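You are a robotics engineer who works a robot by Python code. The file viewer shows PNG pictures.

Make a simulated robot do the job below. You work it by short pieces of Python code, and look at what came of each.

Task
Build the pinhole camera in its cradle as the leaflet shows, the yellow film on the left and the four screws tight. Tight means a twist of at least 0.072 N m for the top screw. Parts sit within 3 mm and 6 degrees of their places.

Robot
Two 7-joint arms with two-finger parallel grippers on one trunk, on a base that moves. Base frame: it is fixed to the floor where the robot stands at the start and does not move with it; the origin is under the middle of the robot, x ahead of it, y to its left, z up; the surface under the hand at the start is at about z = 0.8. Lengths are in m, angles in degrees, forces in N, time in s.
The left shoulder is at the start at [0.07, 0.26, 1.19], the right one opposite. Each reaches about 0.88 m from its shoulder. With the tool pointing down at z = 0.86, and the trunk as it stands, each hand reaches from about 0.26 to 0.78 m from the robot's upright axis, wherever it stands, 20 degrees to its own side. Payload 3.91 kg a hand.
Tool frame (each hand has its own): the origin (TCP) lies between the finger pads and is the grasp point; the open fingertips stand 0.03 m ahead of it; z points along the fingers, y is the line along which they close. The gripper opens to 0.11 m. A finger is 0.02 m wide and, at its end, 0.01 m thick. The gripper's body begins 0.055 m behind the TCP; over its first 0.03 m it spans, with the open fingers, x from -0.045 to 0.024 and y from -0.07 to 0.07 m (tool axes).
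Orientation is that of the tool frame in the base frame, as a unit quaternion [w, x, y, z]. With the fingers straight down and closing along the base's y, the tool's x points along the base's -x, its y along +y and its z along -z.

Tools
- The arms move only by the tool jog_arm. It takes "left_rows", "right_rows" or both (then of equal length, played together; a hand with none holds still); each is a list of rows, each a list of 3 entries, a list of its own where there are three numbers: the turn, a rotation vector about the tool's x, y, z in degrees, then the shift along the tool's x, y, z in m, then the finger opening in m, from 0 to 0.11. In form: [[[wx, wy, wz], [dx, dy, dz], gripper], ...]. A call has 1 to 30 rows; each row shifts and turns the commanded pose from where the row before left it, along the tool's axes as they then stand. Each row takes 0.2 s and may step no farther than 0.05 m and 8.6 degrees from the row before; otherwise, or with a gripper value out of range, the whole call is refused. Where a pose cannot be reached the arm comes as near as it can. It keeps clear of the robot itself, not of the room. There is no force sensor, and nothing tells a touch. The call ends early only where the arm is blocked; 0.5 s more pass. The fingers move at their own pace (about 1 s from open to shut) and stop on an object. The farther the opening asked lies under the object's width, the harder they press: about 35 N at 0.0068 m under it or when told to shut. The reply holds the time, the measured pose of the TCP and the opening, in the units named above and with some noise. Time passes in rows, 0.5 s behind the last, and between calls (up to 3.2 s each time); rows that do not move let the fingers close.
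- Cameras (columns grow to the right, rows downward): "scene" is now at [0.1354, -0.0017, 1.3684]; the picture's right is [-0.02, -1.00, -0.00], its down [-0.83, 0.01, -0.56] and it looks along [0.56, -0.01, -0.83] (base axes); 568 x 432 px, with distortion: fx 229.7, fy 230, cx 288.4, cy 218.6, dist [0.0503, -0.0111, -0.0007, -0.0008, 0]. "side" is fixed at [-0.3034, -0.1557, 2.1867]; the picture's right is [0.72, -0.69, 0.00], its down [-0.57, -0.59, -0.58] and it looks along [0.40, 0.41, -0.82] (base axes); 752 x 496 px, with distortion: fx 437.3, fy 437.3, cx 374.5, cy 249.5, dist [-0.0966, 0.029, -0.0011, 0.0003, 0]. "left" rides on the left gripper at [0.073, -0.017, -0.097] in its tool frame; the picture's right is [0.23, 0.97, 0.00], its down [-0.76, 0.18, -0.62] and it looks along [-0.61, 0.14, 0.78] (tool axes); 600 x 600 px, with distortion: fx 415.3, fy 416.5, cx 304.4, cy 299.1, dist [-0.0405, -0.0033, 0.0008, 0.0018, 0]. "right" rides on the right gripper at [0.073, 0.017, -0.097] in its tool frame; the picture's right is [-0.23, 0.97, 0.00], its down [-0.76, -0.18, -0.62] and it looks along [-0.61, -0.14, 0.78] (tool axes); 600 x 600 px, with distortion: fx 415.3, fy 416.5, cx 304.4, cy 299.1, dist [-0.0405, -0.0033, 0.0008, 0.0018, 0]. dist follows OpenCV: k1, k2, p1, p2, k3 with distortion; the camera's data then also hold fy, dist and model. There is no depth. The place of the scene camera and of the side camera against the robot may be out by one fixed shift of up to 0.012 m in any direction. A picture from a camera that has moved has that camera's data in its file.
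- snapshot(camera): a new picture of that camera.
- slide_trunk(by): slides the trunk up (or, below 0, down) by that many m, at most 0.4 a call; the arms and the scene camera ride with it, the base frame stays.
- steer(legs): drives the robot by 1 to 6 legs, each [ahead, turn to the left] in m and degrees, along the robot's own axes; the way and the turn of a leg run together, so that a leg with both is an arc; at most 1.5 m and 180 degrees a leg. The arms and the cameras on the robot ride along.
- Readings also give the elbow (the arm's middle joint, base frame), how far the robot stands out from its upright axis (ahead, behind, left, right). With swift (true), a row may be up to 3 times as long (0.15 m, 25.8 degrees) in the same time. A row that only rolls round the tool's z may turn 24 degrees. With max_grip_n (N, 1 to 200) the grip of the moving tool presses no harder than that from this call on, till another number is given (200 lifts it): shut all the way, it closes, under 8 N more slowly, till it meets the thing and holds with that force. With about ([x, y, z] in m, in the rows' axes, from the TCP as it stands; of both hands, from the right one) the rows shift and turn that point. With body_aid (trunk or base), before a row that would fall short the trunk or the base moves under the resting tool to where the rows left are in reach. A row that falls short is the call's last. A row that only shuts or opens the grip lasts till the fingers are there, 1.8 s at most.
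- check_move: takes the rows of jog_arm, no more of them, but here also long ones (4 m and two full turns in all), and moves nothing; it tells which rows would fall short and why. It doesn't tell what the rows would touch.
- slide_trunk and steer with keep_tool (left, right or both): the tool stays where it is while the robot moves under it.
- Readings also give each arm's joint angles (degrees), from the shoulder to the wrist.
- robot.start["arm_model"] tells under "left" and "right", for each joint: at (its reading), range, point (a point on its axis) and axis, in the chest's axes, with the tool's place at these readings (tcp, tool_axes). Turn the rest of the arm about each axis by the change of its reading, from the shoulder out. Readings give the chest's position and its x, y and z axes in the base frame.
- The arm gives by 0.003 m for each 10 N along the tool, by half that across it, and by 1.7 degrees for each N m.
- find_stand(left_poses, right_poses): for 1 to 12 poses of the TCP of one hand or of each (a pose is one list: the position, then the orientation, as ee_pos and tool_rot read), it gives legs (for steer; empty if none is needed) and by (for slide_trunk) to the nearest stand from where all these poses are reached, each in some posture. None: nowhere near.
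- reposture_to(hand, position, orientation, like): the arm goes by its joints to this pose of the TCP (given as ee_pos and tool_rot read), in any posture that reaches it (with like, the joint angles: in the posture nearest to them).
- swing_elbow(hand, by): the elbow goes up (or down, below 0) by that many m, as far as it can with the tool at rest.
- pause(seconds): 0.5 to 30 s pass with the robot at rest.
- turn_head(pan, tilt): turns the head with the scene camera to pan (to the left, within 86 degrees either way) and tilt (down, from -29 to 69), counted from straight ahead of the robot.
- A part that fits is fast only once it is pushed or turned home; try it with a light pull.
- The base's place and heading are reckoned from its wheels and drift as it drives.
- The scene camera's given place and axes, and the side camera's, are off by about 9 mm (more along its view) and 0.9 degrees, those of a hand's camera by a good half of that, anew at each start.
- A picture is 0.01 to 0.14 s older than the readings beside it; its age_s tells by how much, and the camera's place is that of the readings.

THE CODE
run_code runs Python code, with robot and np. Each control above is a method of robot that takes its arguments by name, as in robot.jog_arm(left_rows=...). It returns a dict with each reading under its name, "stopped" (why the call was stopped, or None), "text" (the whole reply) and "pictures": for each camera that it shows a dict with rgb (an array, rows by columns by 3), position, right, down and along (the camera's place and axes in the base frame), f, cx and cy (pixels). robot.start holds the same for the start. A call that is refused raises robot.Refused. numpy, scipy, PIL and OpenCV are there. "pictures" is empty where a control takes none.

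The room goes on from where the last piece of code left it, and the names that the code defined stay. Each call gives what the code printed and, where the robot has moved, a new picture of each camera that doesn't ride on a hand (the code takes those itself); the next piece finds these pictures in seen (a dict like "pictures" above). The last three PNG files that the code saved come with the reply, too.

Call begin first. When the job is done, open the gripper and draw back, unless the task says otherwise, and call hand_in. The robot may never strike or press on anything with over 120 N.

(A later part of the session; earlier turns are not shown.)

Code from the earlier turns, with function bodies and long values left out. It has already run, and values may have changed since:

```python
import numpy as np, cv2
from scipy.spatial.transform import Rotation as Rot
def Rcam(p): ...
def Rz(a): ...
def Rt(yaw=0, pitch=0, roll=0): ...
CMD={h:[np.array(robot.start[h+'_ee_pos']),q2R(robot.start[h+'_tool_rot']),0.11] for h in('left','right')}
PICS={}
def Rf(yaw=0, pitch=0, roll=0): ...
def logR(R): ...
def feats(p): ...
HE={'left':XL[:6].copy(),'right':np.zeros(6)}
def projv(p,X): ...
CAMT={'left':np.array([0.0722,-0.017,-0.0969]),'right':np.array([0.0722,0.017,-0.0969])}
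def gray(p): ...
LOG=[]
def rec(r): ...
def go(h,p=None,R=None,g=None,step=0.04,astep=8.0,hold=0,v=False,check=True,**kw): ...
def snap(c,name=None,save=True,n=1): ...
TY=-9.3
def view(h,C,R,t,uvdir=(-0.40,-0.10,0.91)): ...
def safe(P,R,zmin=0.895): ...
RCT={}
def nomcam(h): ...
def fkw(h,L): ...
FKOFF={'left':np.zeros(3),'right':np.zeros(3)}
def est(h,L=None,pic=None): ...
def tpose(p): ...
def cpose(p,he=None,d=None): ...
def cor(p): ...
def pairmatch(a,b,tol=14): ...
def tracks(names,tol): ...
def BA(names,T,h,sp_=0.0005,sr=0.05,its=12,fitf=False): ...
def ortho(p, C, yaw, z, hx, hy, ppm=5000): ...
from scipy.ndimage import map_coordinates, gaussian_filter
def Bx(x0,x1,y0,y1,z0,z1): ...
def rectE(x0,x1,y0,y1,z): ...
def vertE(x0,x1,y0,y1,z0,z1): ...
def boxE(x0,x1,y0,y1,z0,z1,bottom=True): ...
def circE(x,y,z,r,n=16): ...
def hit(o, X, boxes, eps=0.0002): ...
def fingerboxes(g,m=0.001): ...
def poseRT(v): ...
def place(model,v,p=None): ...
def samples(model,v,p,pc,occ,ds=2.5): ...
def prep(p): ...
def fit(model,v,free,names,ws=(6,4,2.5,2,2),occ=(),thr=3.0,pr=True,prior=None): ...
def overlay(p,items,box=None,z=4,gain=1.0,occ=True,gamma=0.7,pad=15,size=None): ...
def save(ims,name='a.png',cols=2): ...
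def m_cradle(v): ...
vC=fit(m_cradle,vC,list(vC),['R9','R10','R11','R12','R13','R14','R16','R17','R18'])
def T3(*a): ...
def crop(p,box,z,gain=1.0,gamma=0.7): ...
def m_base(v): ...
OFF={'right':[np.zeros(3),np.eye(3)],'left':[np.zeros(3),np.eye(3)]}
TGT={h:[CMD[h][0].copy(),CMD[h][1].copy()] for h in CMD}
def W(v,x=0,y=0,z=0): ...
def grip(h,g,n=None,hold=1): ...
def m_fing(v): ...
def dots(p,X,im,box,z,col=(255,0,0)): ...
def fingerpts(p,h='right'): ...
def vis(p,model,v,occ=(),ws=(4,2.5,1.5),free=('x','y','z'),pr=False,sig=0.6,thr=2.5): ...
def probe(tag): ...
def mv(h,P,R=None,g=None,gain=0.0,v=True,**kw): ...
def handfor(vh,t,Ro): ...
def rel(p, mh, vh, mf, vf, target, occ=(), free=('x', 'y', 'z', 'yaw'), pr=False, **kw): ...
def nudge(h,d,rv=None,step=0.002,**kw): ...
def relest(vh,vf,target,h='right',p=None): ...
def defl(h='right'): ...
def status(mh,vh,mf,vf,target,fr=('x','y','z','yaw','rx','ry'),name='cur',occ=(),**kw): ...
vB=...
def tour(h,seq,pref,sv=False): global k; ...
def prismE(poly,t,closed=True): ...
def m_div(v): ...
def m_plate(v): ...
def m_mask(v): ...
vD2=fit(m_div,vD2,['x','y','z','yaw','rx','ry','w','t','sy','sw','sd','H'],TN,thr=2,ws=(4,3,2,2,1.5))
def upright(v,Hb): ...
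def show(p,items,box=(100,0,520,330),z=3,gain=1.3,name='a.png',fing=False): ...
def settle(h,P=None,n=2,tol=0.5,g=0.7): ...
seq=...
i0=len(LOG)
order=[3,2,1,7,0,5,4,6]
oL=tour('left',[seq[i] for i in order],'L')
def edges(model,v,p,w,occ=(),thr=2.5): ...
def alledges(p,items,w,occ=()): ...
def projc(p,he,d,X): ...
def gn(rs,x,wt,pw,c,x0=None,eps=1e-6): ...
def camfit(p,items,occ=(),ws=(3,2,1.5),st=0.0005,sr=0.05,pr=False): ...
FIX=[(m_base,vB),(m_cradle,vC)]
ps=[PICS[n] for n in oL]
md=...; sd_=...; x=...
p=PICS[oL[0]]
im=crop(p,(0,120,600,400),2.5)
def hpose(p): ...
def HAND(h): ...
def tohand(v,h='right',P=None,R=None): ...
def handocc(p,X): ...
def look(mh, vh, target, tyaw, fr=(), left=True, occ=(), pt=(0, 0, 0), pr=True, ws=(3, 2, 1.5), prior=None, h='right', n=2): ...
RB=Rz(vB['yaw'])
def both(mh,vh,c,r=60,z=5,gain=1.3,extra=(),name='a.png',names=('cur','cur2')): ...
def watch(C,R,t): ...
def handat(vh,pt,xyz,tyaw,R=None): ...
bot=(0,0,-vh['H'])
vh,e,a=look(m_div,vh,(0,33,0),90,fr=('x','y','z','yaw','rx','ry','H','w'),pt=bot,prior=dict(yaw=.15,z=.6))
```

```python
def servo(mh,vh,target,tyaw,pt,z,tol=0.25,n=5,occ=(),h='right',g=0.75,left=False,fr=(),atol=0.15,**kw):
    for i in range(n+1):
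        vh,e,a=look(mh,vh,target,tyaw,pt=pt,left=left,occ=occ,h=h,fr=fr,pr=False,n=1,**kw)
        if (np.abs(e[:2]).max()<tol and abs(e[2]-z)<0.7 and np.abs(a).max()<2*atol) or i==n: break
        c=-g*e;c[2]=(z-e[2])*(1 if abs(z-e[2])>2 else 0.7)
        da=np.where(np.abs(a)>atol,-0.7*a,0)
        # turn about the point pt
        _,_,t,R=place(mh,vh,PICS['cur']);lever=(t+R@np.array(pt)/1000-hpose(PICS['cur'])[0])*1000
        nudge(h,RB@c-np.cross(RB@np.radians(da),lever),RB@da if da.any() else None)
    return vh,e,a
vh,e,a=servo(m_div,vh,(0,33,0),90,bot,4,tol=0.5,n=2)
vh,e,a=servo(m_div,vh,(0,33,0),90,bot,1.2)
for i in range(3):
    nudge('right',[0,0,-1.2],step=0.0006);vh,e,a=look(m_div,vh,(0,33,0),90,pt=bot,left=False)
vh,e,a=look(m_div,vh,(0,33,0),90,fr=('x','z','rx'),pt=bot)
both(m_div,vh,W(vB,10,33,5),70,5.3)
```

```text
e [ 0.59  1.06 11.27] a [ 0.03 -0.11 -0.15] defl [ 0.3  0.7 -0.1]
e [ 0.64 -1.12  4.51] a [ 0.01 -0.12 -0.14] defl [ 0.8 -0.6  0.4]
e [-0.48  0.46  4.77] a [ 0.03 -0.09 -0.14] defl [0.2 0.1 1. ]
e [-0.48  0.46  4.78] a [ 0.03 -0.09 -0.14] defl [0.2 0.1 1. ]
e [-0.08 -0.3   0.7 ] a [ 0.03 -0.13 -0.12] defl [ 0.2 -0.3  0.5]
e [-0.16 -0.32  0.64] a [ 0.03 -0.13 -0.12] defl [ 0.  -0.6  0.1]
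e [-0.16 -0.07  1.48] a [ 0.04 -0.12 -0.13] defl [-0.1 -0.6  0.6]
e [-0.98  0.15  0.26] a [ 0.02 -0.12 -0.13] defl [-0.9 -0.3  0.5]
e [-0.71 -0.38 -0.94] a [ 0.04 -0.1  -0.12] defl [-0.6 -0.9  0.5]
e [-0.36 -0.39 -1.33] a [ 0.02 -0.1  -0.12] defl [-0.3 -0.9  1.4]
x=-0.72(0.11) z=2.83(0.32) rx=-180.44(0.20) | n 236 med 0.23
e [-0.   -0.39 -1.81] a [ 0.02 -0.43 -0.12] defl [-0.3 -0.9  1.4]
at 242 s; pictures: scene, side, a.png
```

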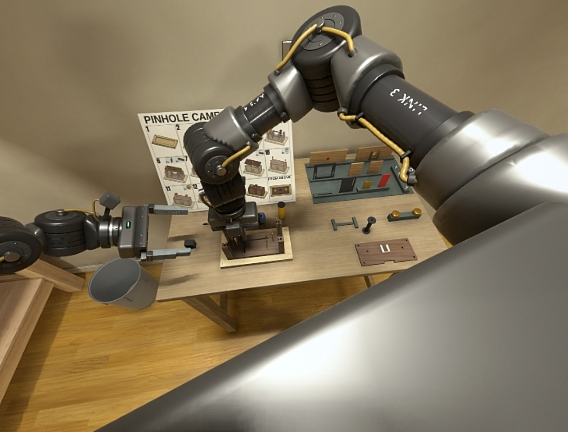

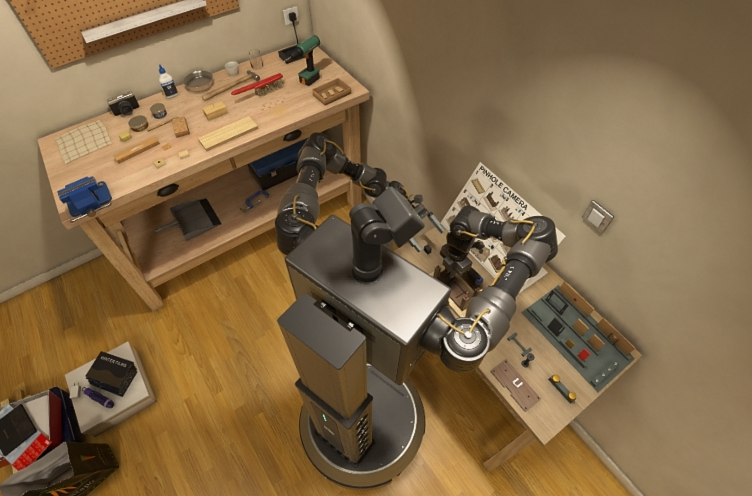

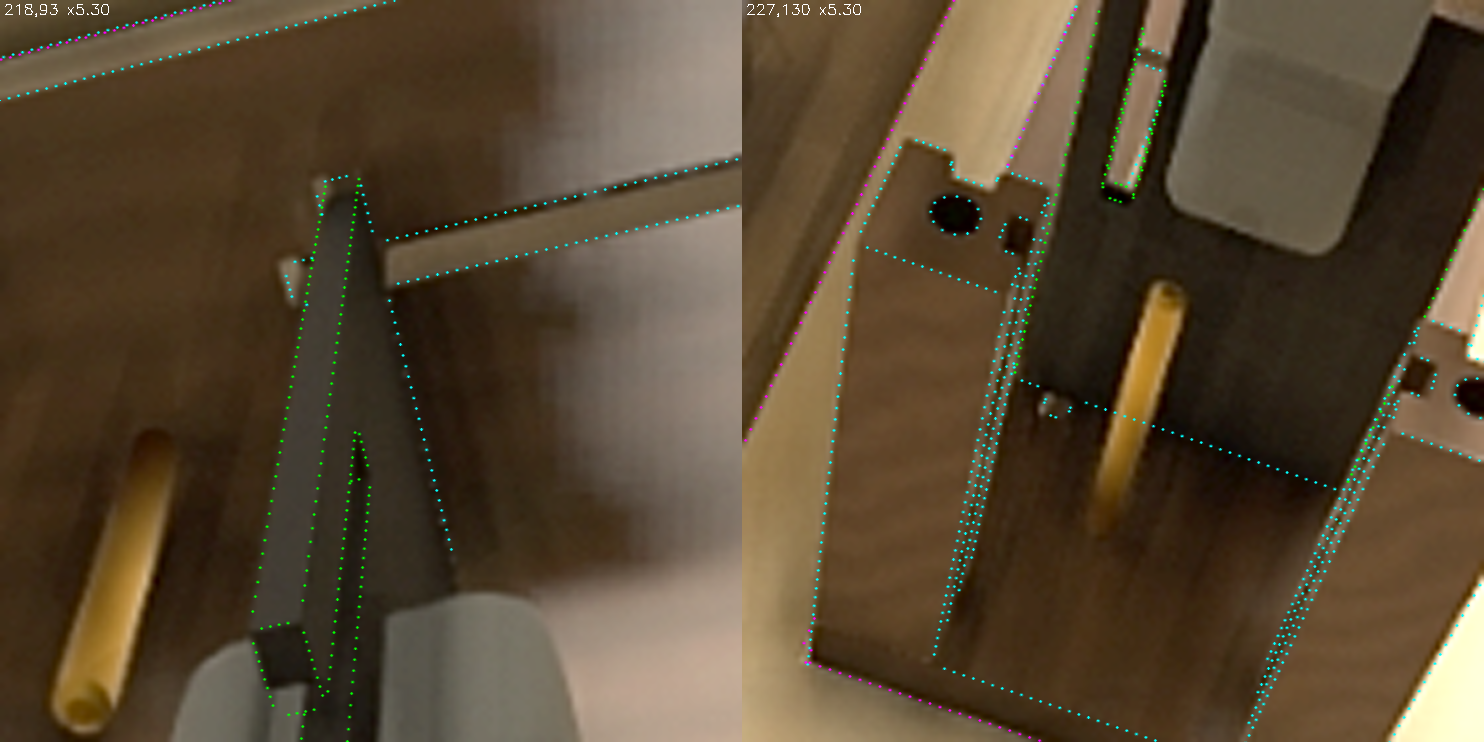

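```python
def push(mh,vh,target,tyaw,pt,zend,dz=1.5,dmax=3.5,occ=(),h='right',nmax=40,relax=0.3,dirv=(0,0,-1)):
    for i in range(nmax):
        nudge(h,np.array(dirv)*dz,step=max(0.00075,dz/2000))
        vh,e,a=look(mh,vh,target,tyaw,pt=pt,left=False,occ=occ,h=h,n=1)
        df=RB.T@(hpose(PICS['cur'])[0]-CMD[h][0]-OFF[h][0])*1000
        if df[2]>dmax or e[2]<zend: break
        if relax and np.abs(df[:2]).max()>0.8: nudge(h,RB@np.r_[relax*df[:2],0])
    return vh,e,a
vh,e,a=push(m_div,vh,(0,33,0),90,bot,-14)
vh,e,a=look(m_div,vh,(0,33,0),90,fr=('x','z','rx'),pt=bot)
```

```text
e [ 0.04 -0.15 -4.35] a [-0.05 -0.49 -0.15] defl [-0.3 -0.5  0.3]
e [ 1.07  0.19 -5.8 ] a [-0.07 -0.34 -0.1 ] defl [ 0.9 -0.2  0.4]
e [ 1.04  0.19 -7.02] a [-0.02 -0.3  -0.09] defl [ 0.7 -0.2  0.6]
e [ 1.08 -0.32 -8.55] a [ 0.05 -0.34 -0.09] defl [ 0.7 -0.8  0.6]
e [ 1.09 -0.24 -9.86] a [-0.   -0.31 -0.08] defl [ 0.7 -0.6  0.8]
e [ 1.11 -0.2  -9.92] a [-0.04 -0.41 -0.09] defl [ 0.6 -0.5  2.2]
e [ 1.16  0.05 -9.9 ] a [-0.18 -0.55 -0.15] defl [ 0.5 -0.1  3.8]
x=-0.62(0.14) z=2.93(0.34) rx=-179.92(0.25) | n 196 med 0.17
e [  0.57   0.05 -10.01] a [-0.18 -0.03 -0.15] defl [ 0.5 -0.1  3.8]
at 247 s; pictures: scene, side
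```

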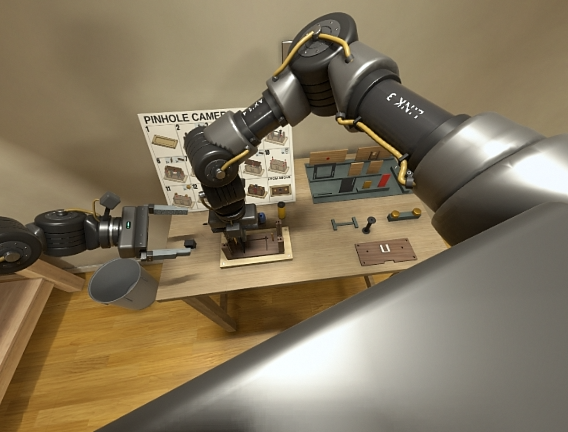

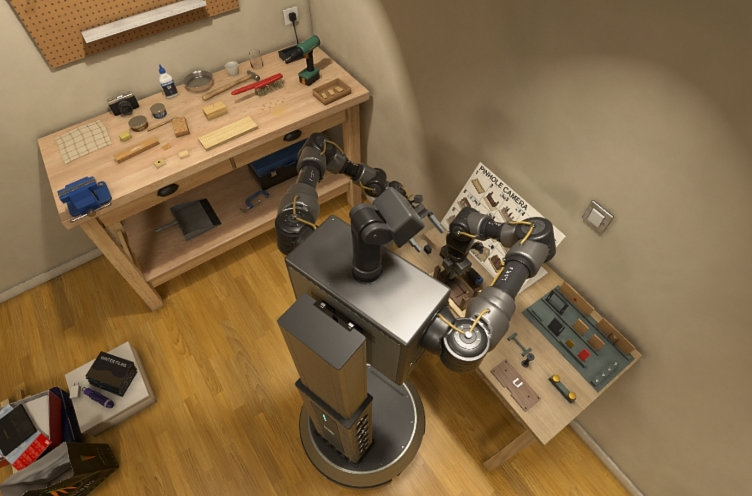

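```python
def release(g,up=60,unload=2.5,h='right'):
    if unload: nudge(h,[0,0,unload])
    grip(h,g);nudge(h,[0,0,min(up,35)],step=0.005)
    if up>35: nudge(h,[0,0,up-35],step=0.02)
def toworld(v,p):
    _,_,t,R=place(lambda v:([((0,0,0),(1,0,0))],[]),v,p);e=Rot.from_matrix(R).as_euler('ZYX',degrees=True)
    v={k_:x_ for k_,x_ in v.items() if k_ not in('inhand','_hand')};v.update(x=t[0]*1000,y=t[1]*1000,z=t[2]*1000,yaw=e[0],ry=e[1],rx=e[2]);return v
pD1=toworld(vh,PICS['cur'])
release(0.010,110)
def pickplate(model,v,Hb,depth,yaw=90,g0=0.02,dy=0,lift=100,fr=('x','y','z','ry'),force=40):
    u=upright(v,Hb)
    mv('right',W(u,0,dy,75),Rt(u['yaw']+yaw),g0,gain=0.3,v=False)
    mv('right',W(u,0,dy,40),step=0.005,gain=0.3,v=False)
    p=snap('right','pk',save=False,n=2)
    v2=fit(model,v,list(fr),[p],thr=2,ws=(3,2,1.5),prior=dict(x=.5,y=.5,z=.3,ry=1))
    u=upright(v2,Hb)
    mv('right',W(u,0,dy,38-depth),step=0.004,v=False);mv('right',W(u,0,dy,30-depth),step=0.002,v=False);settle('right')
    grip('right',0.0,force,hold=2)
    vh=tohand(u);print(defl(),{k_:round(float(vh[k_]),2) for k_ in('x','y','z','yaw','rx','ry')})
    nudge('right',[0,0,12],step=0.002);print(defl())
    nudge('right',[0,0,lift-12],step=0.015)
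    return vh
vD2.update(w=47.85,sd=38.5)
vh=pickplate(m_div,vD2,76,28)
vh.update(H=77,yaw=-90,y=0.05)
p=snap('right','H1',save=False,n=3);vh=fit(m_div,vh,['x','y','rx','ry'],[p],thr=2,ws=(4,2,1.5))
mv('right',*handat(vh,bot,(0,-33,90),90),step=0.03)
mv('right',*handat(vh,bot,(0,-33,30),90),step=0.01,gain=.3)
mv('right',*handat(vh,bot,(0,-33,12),90),step=0.004,gain=.3)
OCC=[(m_div,pD1)]
vh,e,a=look(m_div,vh,(0,-33,0),90,fr=('x','y','z','rx','ry'),pt=bot,prior=dict(z=.6),occ=OCC)
both(m_div,vh,W(vB,0,-10,30),110,3.4,extra=OCC)
```

```text
opening 0.01 
x=581.73(0.08) y=-148.86(0.14) z=879.48(0.28) ry=3.18(0.09) | n 249 med 0.23
settled [ 0.5  0.2 -0.3]
opening 0.0022 
[-1.1 -0.3 -0.2] {'x': 0.7, 'y': 0.95, 'z': 1.63, 'yaw': -89.91, 'rx': 179.97, 'ry': -0.17}
[-0.5  0.5  0.4]
x=-0.59(0.13) y=-0.03(0.07) rx=179.70(0.23) ry=-0.04(0.08) | n 167 med 0.16
right tgt [454.2 168.8 991.8] err [0.7 1.8 1.8] [ 0.09 -0.09 -0.  ] open 0.0022
right tgt [454.2 168.8 931.8] err [ 1.1 -0.8  1.6] [ 0.15 -0.14 -0.11] open 0.0022
right tgt [454.2 168.8 913.8] err [ 0.3 -0.4  1.1] [ 0.06 -0.14 -0.1 ] open 0.0022
x=-0.12(0.09) y=0.07(0.06) z=1.20(0.13) rx=179.75(0.15) ry=-0.12(0.08) | n 379 med 0.23
e [ 1.   -1.11 13.47] a [ 0.03 -0.01 -0.06] defl [ 0.4 -1.   0.9]
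at 271 s; pictures: scene, side, a.png
```

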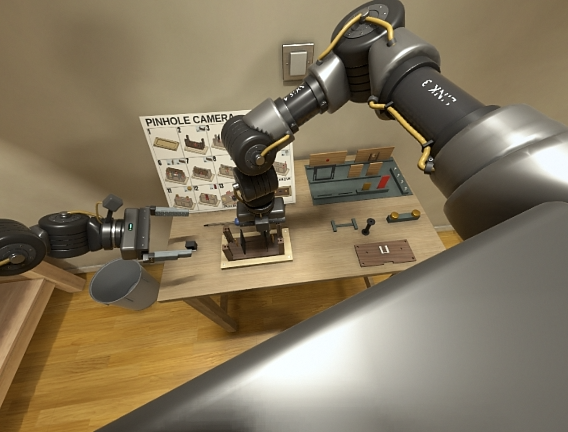

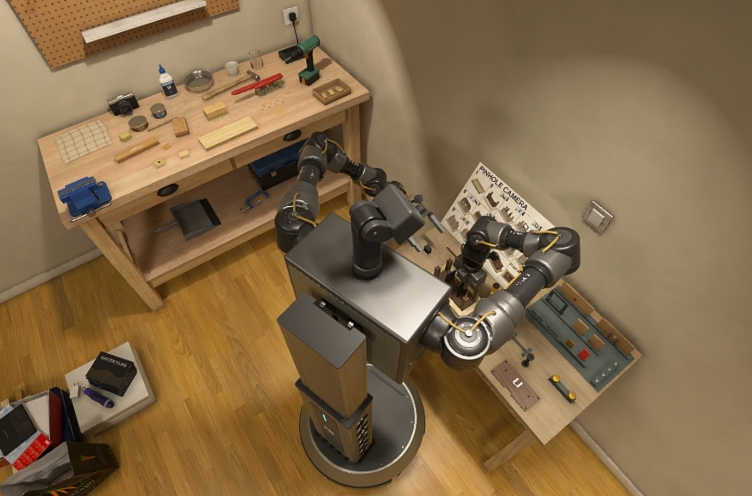

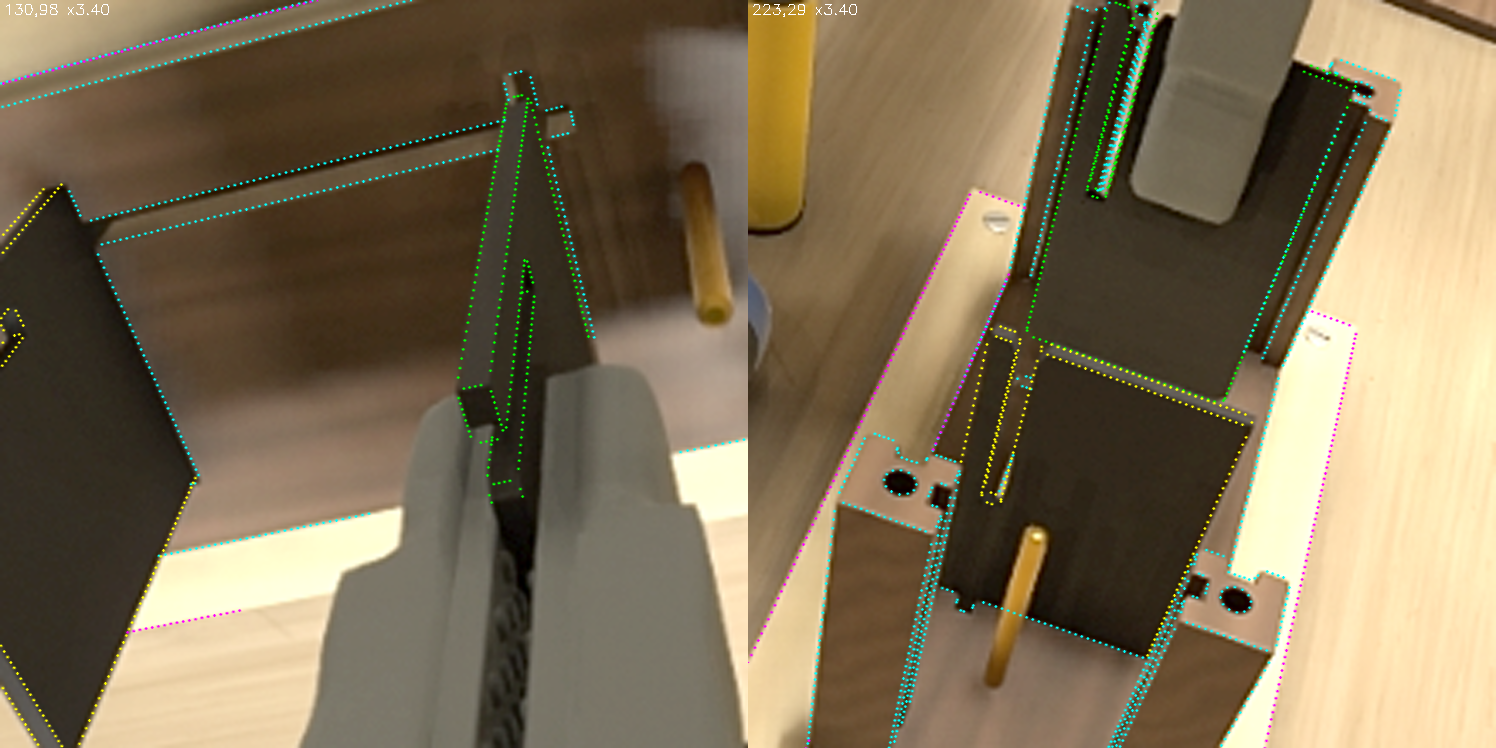

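```python
tg=(0,-33,0)
vh,e,a=servo(m_div,vh,tg,90,bot,4,tol=0.5,n=2,occ=OCC)
vh,e,a=servo(m_div,vh,tg,90,bot,1.0,occ=OCC)
vh,e,a=push(m_div,vh,tg,90,bot,-14,dz=1.3,occ=OCC)
```

```text
e [ 1.   -1.11 13.47] a [ 0.03 -0.01 -0.06] defl [ 0.4 -1.   0.9]
e [-0.06  0.44  4.34] a [ 0.08 -0.05 -0.06] defl [ 0.  -0.3  1.3]
e [-0.06  0.44  4.34] a [ 0.08 -0.05 -0.06] defl [ 0.  -0.3  1.3]
e [-0.02  0.67  0.17] a [ 0.03 -0.12 -0.1 ] defl [-0.1  0.3  0.4]
e [-0.18 -0.07  0.97] a [ 0.11 -0.05 -0.09] defl [-0.1 -0.   0.7]
e [ 0.18  0.06 -0.55] a [ 0.08 -0.05 -0.08] defl [0.2 0.1 0.4]
e [ 0.22  0.1  -1.72] a [ 0.05 -0.04 -0.06] defl [0.3 0.2 0.6]
e [ 0.21 -0.37 -3.93] a [ 0.15 -0.03 -0.07] defl [ 0.3 -0.4 -0.4]
e [ 0.53  0.2  -4.21] a [ 0.01 -0.01 -0.08] defl [0.6 0.4 0.7]
e [ 0.55 -0.3  -5.79] a [ 0.12 -0.01 -0.08] defl [ 0.6 -0.3  0.4]
e [ 0.52 -0.32 -7.02] a [ 0.12 -0.   -0.08] defl [ 0.6 -0.3  0.5]
e [ 0.61 -0.23 -8.86] a [ 0.02 -0.01 -0.07] defl [ 0.7 -0.1 -0.1]
e [ 0.61 -0.16 -9.04] a [ 0.02 -0.   -0.08] defl [ 0.7 -0.   1. ]
e [ 0.61  0.01 -9.74] a [ 0.06 -0.06 -0.1 ] defl [0.6 0.1 1.6]
e [ 0.18 -0.03 -9.81] a [ 0.16 -0.16 -0.11] defl [ 0.1 -0.1  2.9]
e [ 0.13 -0.02 -9.78] a [ 0.02 -0.11 -0.08] defl [0.1 0.1 4.2]
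at 280 s; pictures: scene, side
```

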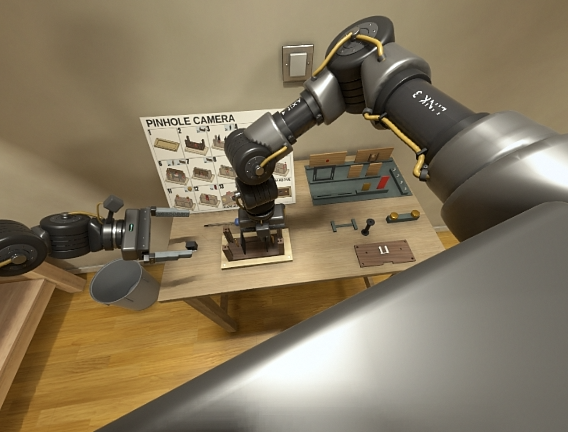

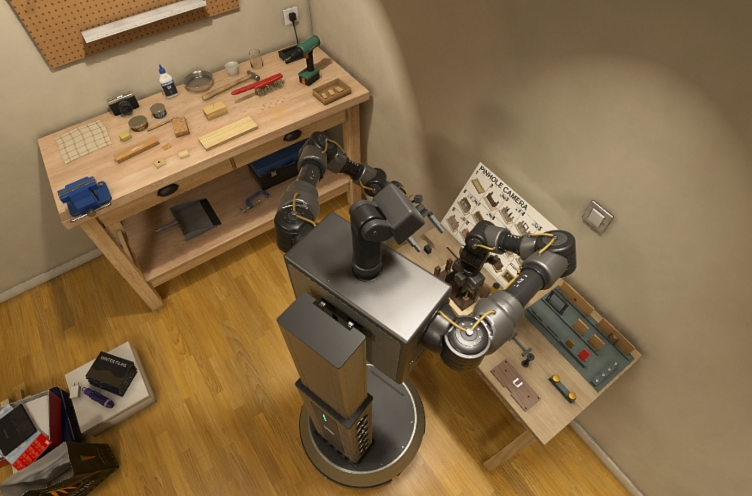

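```python
pD2=toworld(vh,PICS['cur'])
release(0.010,80,unload=3)
mv('right',W(vB,0,0,125),g=0.11,v=False)
o=tour('right',[(W(vB,10,0,55),Rt(170.6),0.19),(W(vB,10,0,55),Rt(125),0.19),(W(vB,10,0,55),Rt(80.6),0.19)],'R')
q=snap('left','cur2',save=False,n=2)
OCC=[(m_div,pD1),(m_div,pD2)]
for n in o+['cur2']: camfit(PICS[n],FIX,OCC)
def inbase(v):
    t,R=poseRT(v);tb,Rb=poseRT(vB);return np.round(Rb.T@(t-tb)*1000,2),np.round(Rot.from_matrix(Rb.T@R).as_euler('ZYX',degrees=True),2)
pD1=fit(m_div,pD1,['x','y','z','yaw','rx','ry','sw'],o+['cur2'],occ=FIX+[(m_div,pD2)],thr=2,ws=(5,3,2,1.5));pD2=fit(m_div,pD2,['x','y','z','yaw','rx','ry','sw'],o+['cur2'],occ=FIX+[(m_div,pD1)],thr=2,ws=(5,3,2,1.5))
print(inbase(pD1),inbase(pD2));OCC=[(m_div,pD1),(m_div,pD2)]
ims=[overlay(o[0],OCC,(130,20,480,260),2.2,1.4)]
mv('right',[0.56,0.0,1.0],Rf(TY,10),v=False)
o=tour('right',[((0.665,-0.095,0.85),Rf(TY,45),0.225),((0.665,-0.095,0.85),Rt(171),0.21),((0.665,-0.095,0.85),Rt(120),0.21)],'R')
vM=dict(x=661.2+38.5*.163,y=-134.2+38.5*.987,z=877,yaw=-9.5,ry=0,rx=0,w=77,t=3,H=69,sy=33,sw=3.8,sd=37,ww=54,w0=8,w1=62)
ims+=[overlay(n,[(m_mask,vM)],size=(770,500),gain=1.4,pad=30) for n in o]
save(ims)
```

```text
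opening 0.0099 
['R44', 'R45', 'R46']
x=464.70(0.06) y=234.15(0.05) z=890.70(0.08) yaw=80.36(0.13) rx=0.11(0.12) ry=-0.18(0.14) sw=3.88(0.11) | n 723 med 0.20
x=453.85(0.07) y=168.77(0.03) z=890.66(0.09) yaw=80.59(0.09) rx=0.08(0.14) ry=-0.05(0.09) sw=4.03(0.14) | n 673 med 0.22
(array([ 0.27, 33.11, 67.12]), array([89.75, -0.18,  0.11])) (array([  0.22, -33.16,  67.07]), array([89.98, -0.05,  0.08]))
unsafe [ 0.6002 -0.09    0.9395]
['R47', 'R48']
at 297 s; pictures: scene, side, a.png
```

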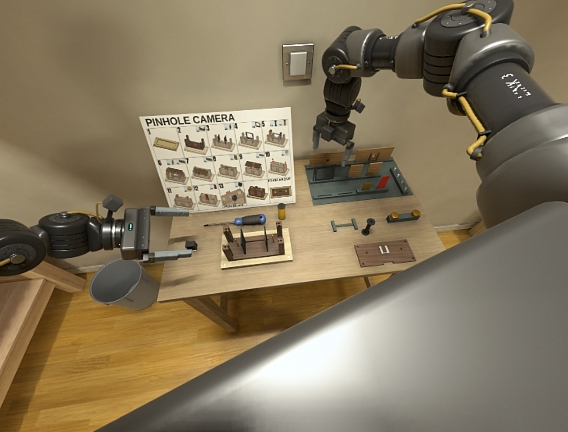

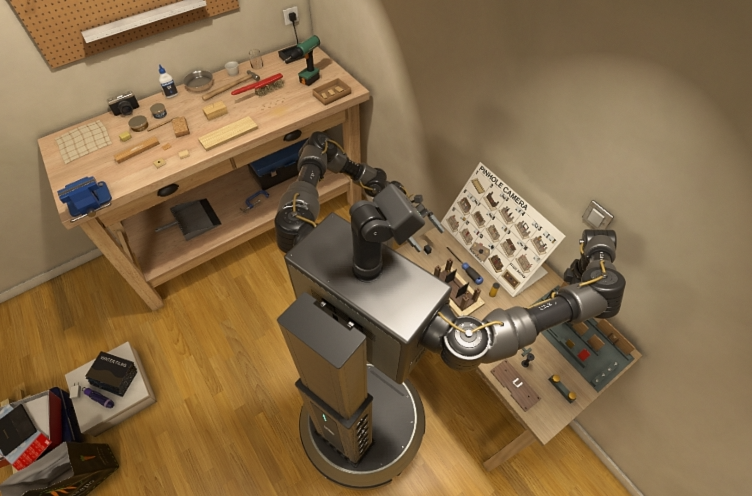

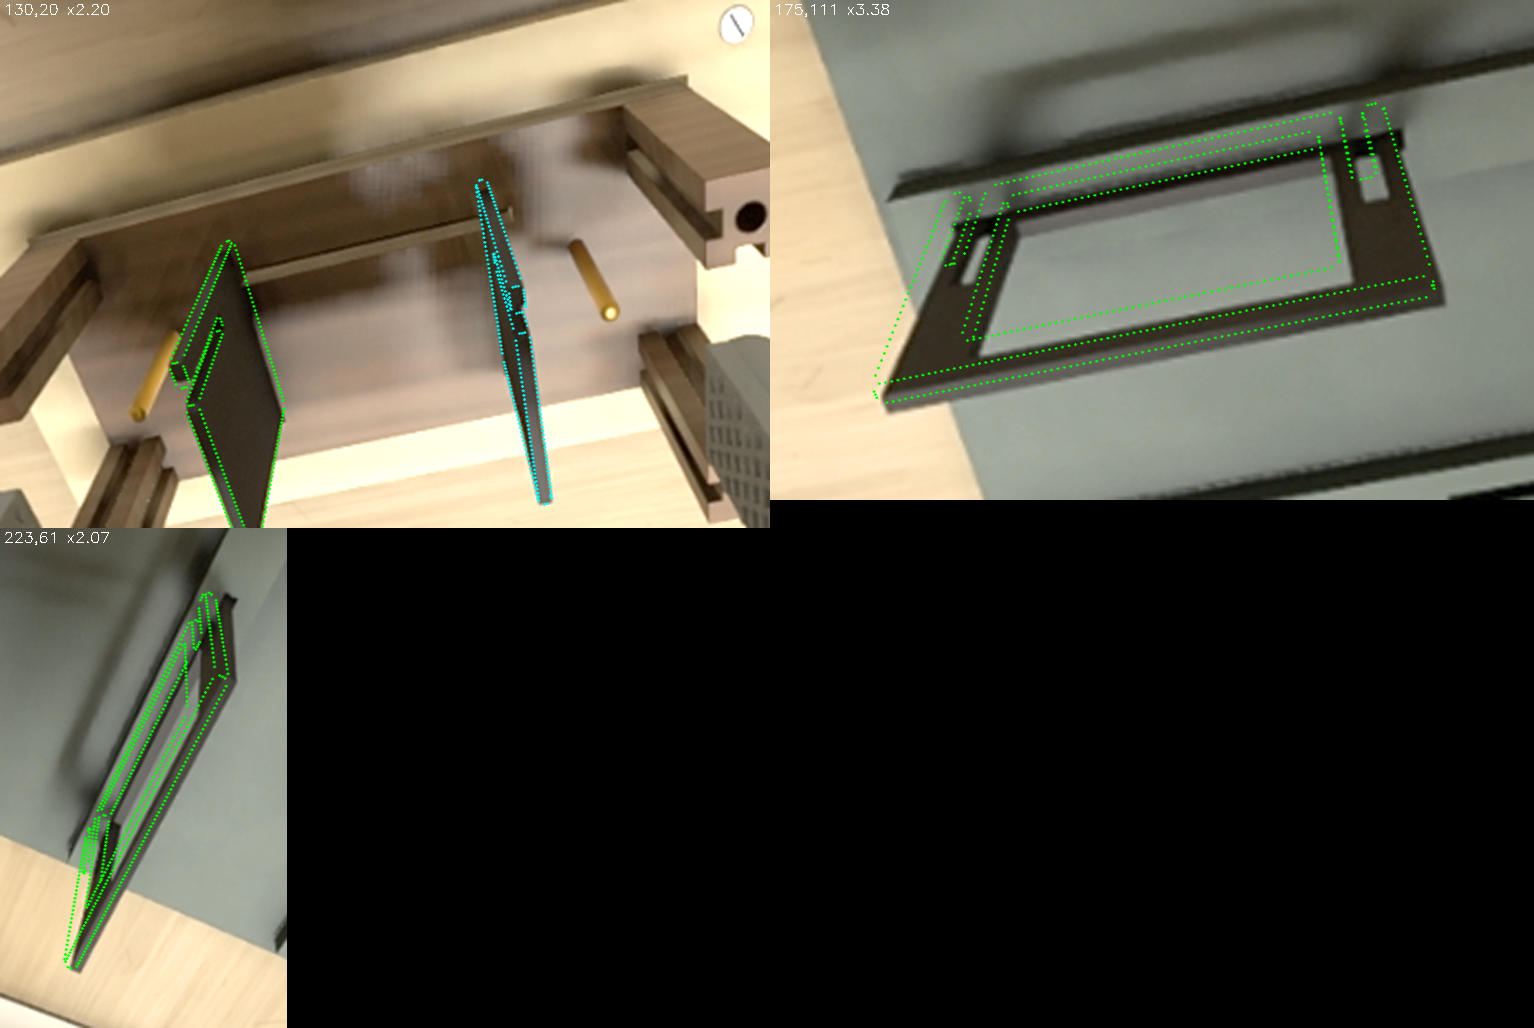

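```python
vM.update(x=vM['x']-1.0,y=vM['y']-1.3,z=878.5,ry=3,H=70,sd=38,w0=8,w1=61)
MN=o+['R3','R35','R1','R0','R30','R31']
vM=fit(m_mask,vM,['x','y','z','yaw','ry'],MN,thr=2,ws=(6,4,3))
vM=fit(m_mask,vM,['x','y','z','yaw','rx','ry','w','t','H','sy','sw','sd','ww','w0','w1'],MN,thr=2,ws=(4,3,2,2,1.5))
save([overlay(n,[(m_mask,vM)],size=(770,450),gain=1.4,pad=20) for n in ('R47','R3')])
```

```text
x=666.37(0.03) y=-96.91(0.03) z=879.66(0.05) yaw=-9.45(0.04) ry=2.60(0.03) | n 3142 med 0.53
x=666.52(0.03) y=-96.95(0.06) z=879.10(0.05) yaw=-9.45(0.05) rx=-0.05(0.07) ry=2.82(0.04) w=76.35(0.09) t=2.85(0.04) H=69.07(0.13) sy=32.95(0.05) sw=4.22(0.10) sd=36.46(0.32) ww=54.28(0.10) w0=6.39(0.11) w1=60.50(0.11) | n 3111 med 0.28
at 297 s; pictures: a.png
```

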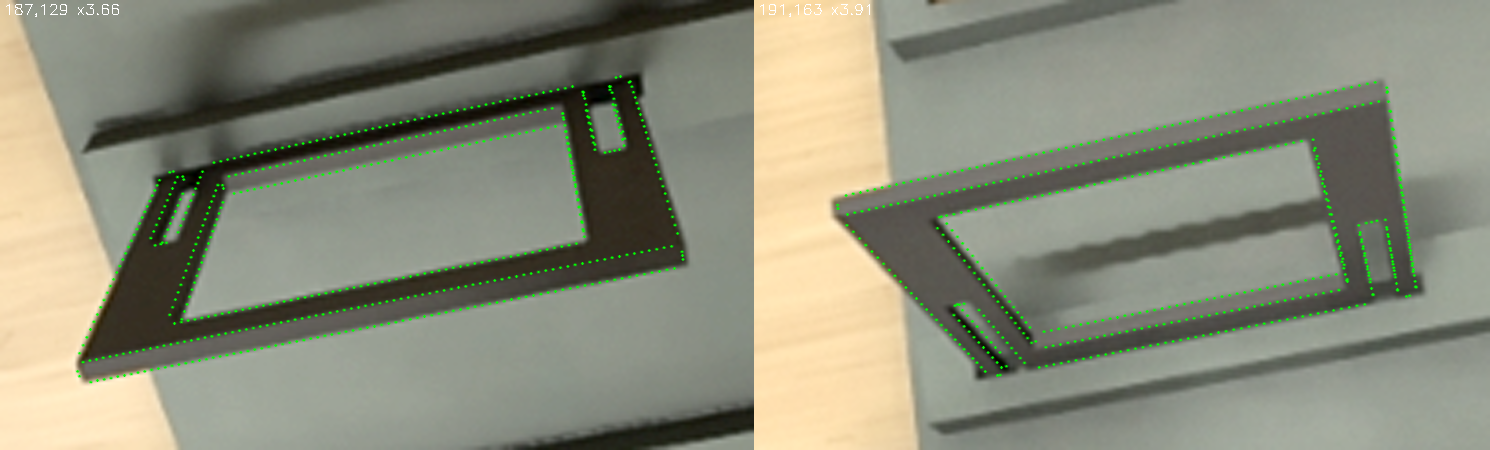

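```python
watch(W(vB,17,0,55),Rf(-50,62),0.30);print(TGT['left'][0])
vh=pickplate(m_mask,vM,76,16)
vh.update(H=77,yaw=-90,y=0.05)
p=snap('right','H1',save=False,n=3);vh=fit(m_mask,vh,['x','y','rx','ry'],[p],thr=2,ws=(4,2,1.5))
tg=(17.1,0,0)
mv('right',*handat(vh,bot,(17.1,-100,110),0),step=0.03)
mv('right',*handat(vh,bot,(17.1,0,100),0),step=0.02,gain=.3)
mv('right',*handat(vh,bot,(17.1,0,79),0),step=0.004,gain=.3)
vh,e,a=look(m_mask,vh,tg,0,fr=('x','y','z','yaw','rx','ry','H','w','sd'),pt=bot,prior=dict(z=.6,yaw=.2),occ=OCC)
both(m_mask,vh,W(vB,17,0,85),110,3.4,extra=OCC)
```

```text
[0.3998 0.3096 1.0037]
x=666.97(0.07) y=-96.94(0.11) z=879.23(0.27) ry=2.88(0.07) | n 470 med 0.25
settled [ 0.1 -0.5 -0. ]
opening 0.0019 
[ 0.1 -0.7  0.2] {'x': -0.05, 'y': 0.74, 'z': 14.08, 'yaw': -90.21, 'rx': 179.85, 'ry': -0.03}
[-0.1 -0.3  1.3]
x=-0.84(0.11) y=-0.12(0.04) rx=179.61(0.17) ry=-0.25(0.05) | n 260 med 0.17
right tgt [ 459.3   99.2 1024.2] err [ 0.9 -1.4  2.6] [0.08 0.06 0.18] open 0.0019
right tgt [ 475.6  197.8 1014.2] err [-1.   0.6 -0.5] [ 0.09 -0.03  0.19] open 0.0019
right tgt [475.6 197.8 993.2] err [ 0.6 -0.4  1. ] [ 0.07 -0.09  0.2 ] open 0.0019
x=-0.76(0.09) y=-0.04(0.07) z=13.60(0.14) yaw=-89.98(0.09) rx=179.95(0.11) ry=-0.09(0.06) H=75.96(0.26) w=76.44(0.16) sd=36.18(0.49) | n 663 med 0.16
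e [ 0.33  0.17 80.71] a [ 0.39 -0.2   0.2 ] defl [-0.1 -0.2  1.1]
at 314 s; pictures: scene, side, a.png
```

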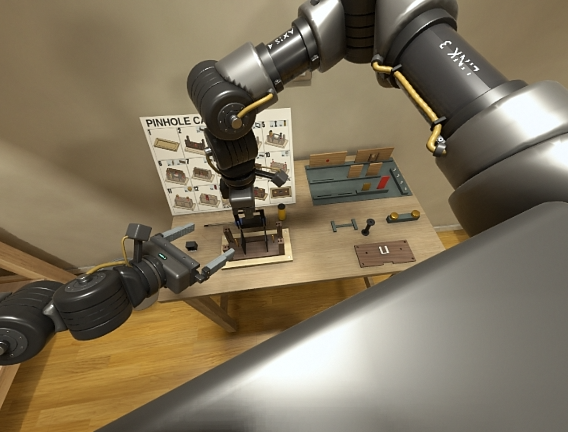

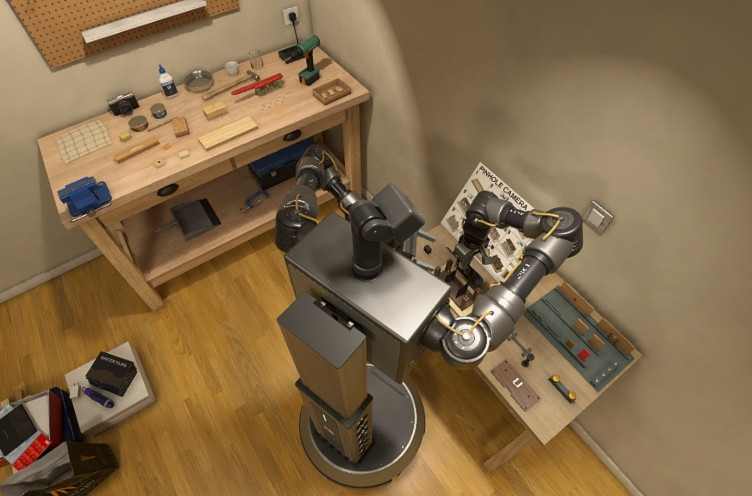

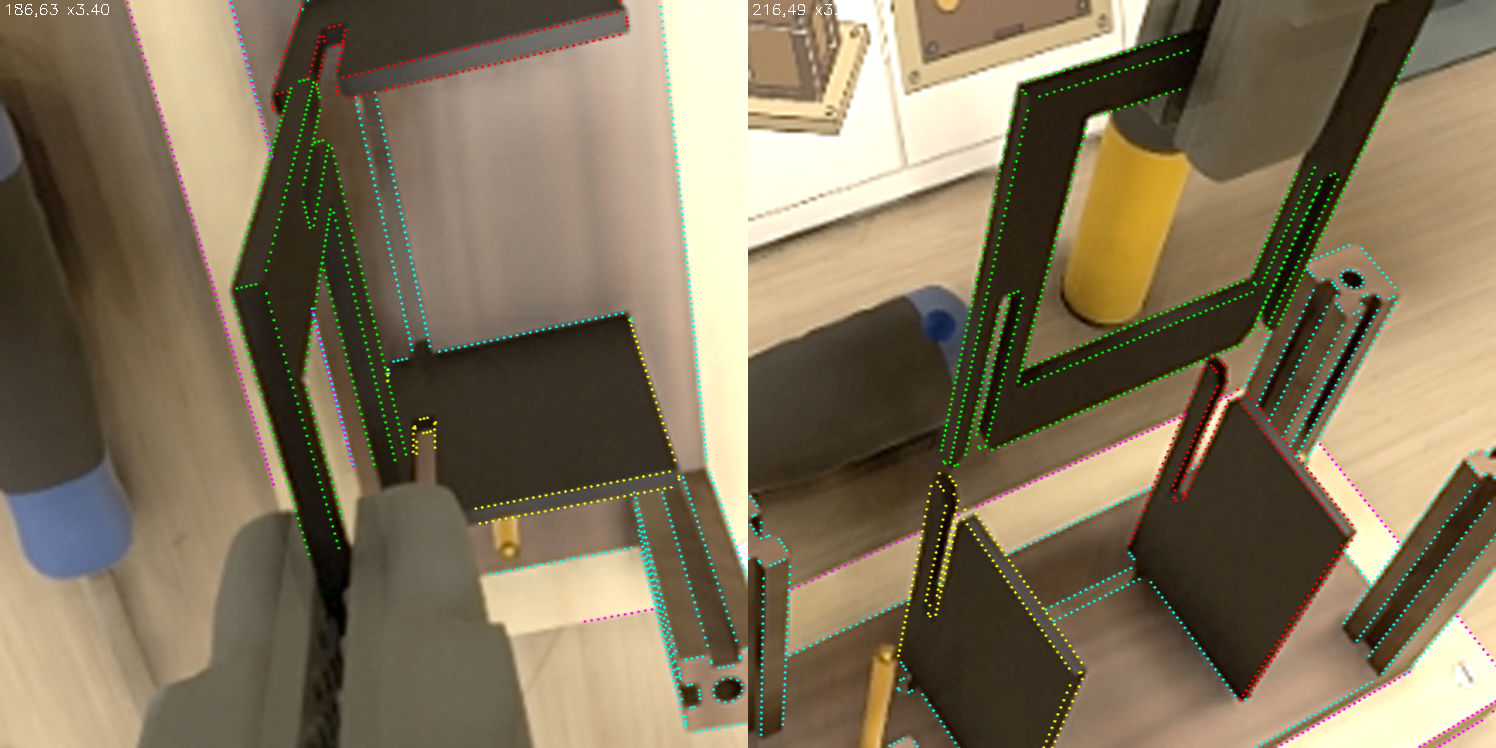

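```python
bot=(0,0,-vh['H'])
FIX=[(m_base,vB),(m_cradle,vC),(m_div,pD1),(m_div,pD2)];OCC=[]
vh,e,a=servo(m_mask,vh,tg,0,bot,72,tol=0.5,n=2)
vh,e,a=servo(m_mask,vh,tg,0,bot,68.2,n=3)
vh,e,a=push(m_mask,vh,tg,0,bot,63,dz=1.5,dmax=3)
if e[2]<63:
    vh,e,a=push(m_mask,vh,tg,0,bot,36,dz=4,dmax=3)
if e[2]<36:
    vh,e,a=servo(m_mask,vh,tg,0,bot,30.5,n=3)
    vh,e,a=push(m_mask,vh,tg,0,bot,22,dz=1.5,dmax=3)
vh,e,a=look(m_mask,vh,tg,0,fr=('x','y','z','rx','ry'),pt=bot,prior=dict(z=.6))
both(m_mask,vh,W(vB,17,0,60),110,3.4)
```

```text
e [ 0.35  0.18 81.37] a [ 0.39 -0.2   0.21] defl [-0.  -0.2  1.1]
e [-0.45  0.43 71.22] a [ 0.12  0.08 -0.1 ] defl [-0.4  0.2  0.3]
e [-0.34  0.45 72.06] a [ 0.16  0.12 -0.1 ] defl [-0.5  0.5  0.6]
e [-0.35  0.44 72.06] a [ 0.16  0.12 -0.1 ] defl [-0.5  0.5  0.6]
e [-1.63 -0.38 68.08] a [ 0.14  0.07 -0.07] defl [-2.2 -0.1  0.5]
e [-0.08  0.66 68.09] a [ 0.15  0.1  -0.12] defl [-1.8  0.6  0.4]
e [-0.02  0.8  68.7 ] a [ 0.14  0.1  -0.1 ] defl [-1.8  1.2  1. ]
e [ 1.28 -0.   67.58] a [ 0.15  0.1  -0.1 ] defl [-0.5  0.4  1.4]
e [ 1.38 -0.04 66.42] a [ 0.15  0.11 -0.12] defl [-0.4  0.4  1.7]
e [ 1.55  0.13 65.31] a [ 0.13  0.09 -0.06] defl [-0.2  0.6  2.1]
e [ 1.67  0.27 64.12] a [ 0.13  0.08 -0.06] defl [-0.1  0.7  2.4]
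e [ 0.96  0.58 62.91] a [ 0.13  0.11 -0.08] defl [-0.8  1.1  2.7]
e [ 1.65  0.63 58.78] a [ 0.11  0.19 -0.07] defl [0.  1.1 2.6]
e [ 1.84  0.95 54.07] a [ 0.17  0.12 -0.07] defl [0.1 1.  1.8]
e [ 1.15  0.93 50.41] a [ 0.13  0.09 -0.11] defl [-0.7  0.8  2.2]
e [ 1.54  0.21 45.55] a [ 0.13  0.11 -0.1 ] defl [-0.2  0.   1.3]
e [ 2.08  0.38 42.17] a [ 0.17  0.1  -0.09] defl [0.3 0.1 2. ]
e [ 0.58  0.8  38.23] a [ 0.13  0.18 -0.06] defl [-1.1  0.6  2. ]
e [ 0.85  0.58 34.05] a [ 0.15  0.18 -0.09] defl [-0.5  0.2  1.8]
e [ 0.85  0.58 34.05] a [ 0.15  0.18 -0.09] defl [-0.5  0.2  1.8]
e [-0.24  0.23 30.29] a [ 0.17  0.09 -0.09] defl [-0.9  0.1  1.6]
e [-0.17  0.36 29.25] a [ 0.12  0.11 -0.08] defl [-0.8  0.3  2.1]
e [-0.15  0.42 29.14] a [ 0.13  0.12 -0.1 ] defl [-0.8  0.3  3.5]
x=-0.67(0.11) y=0.01(0.05) z=13.61(0.16) rx=179.91(0.15) ry=-0.06(0.06) | n 484 med 0.15
e [-0.16  0.28 29.12] a [ 0.09  0.09 -0.1 ] defl [-0.8  0.3  3.5]
at 329 s; pictures: scene, side, a.png
```

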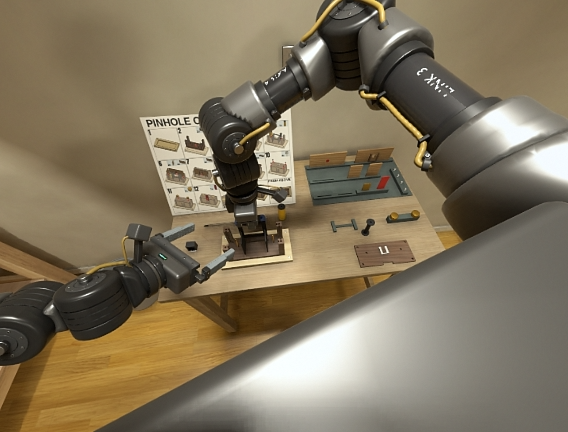

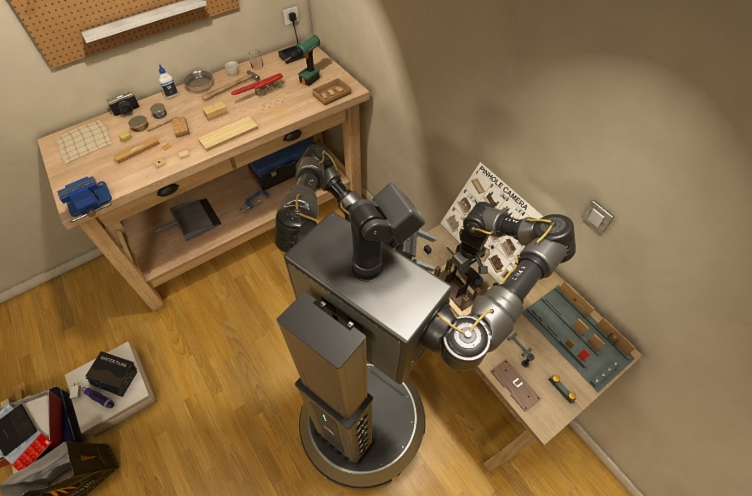

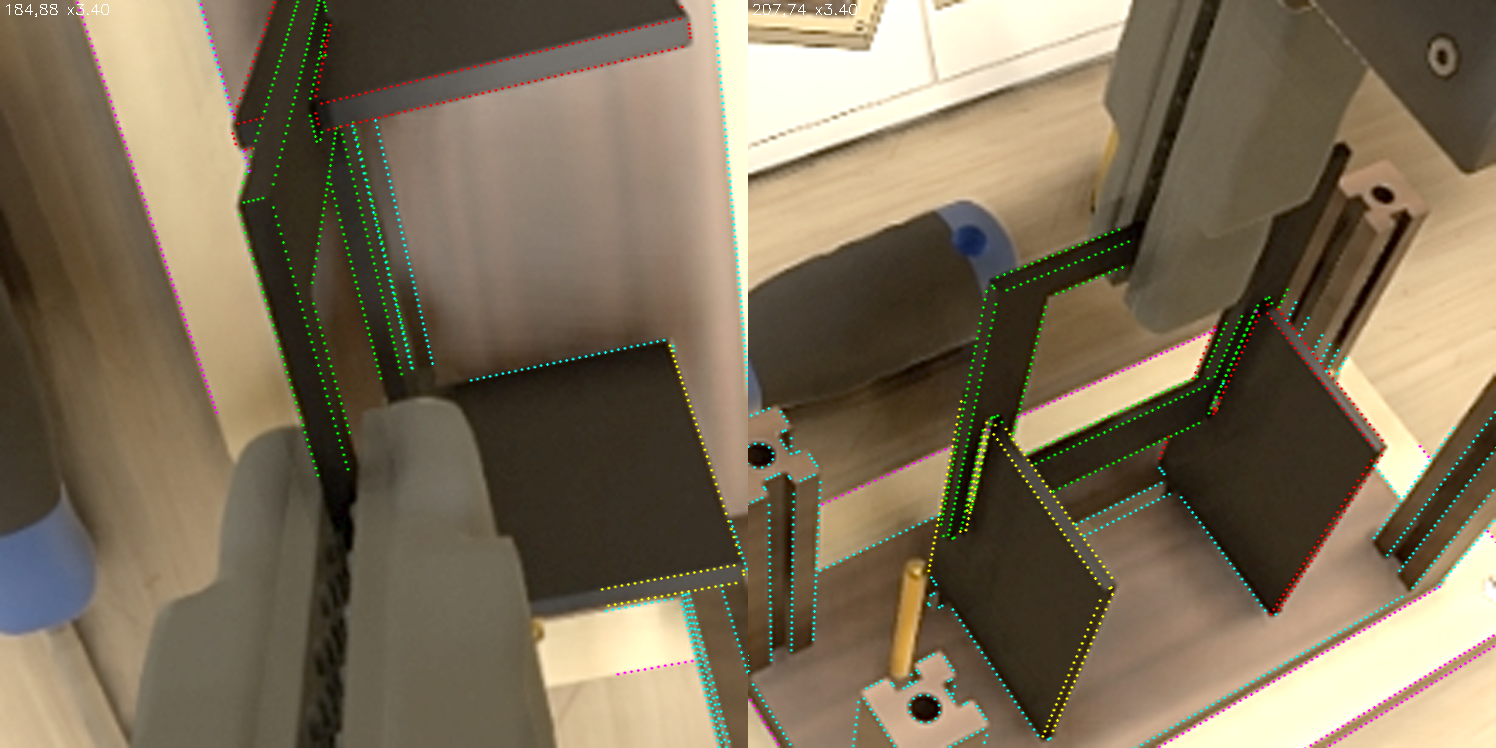

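```python
def wiggle(mh,vh,target,tyaw,pt,zok,moves,h='right'):
    for d in moves:
        nudge(h,RB@np.array(d,float),step=0.0004)
        vh,e,a=look(mh,vh,target,tyaw,pt=pt,left=False,h=h,n=1)
        if e[2]<zok: print('in');break
    return vh,e,a
vh,e,a=wiggle(m_mask,vh,tg,0,bot,28.2,[(0.2,-0.6,0),(0,-0.6,0),(0,-0.5,0),(0,0.8,0),(0,0.8,0),(0,0.8,0),(0,-0.7,0)])
```

```text
e [ 1.02 -0.44 27.76] a [ 0.08  0.09 -0.07] defl [0.2 0.2 2.1]
in
at 330 s; pictures: scene, side
```

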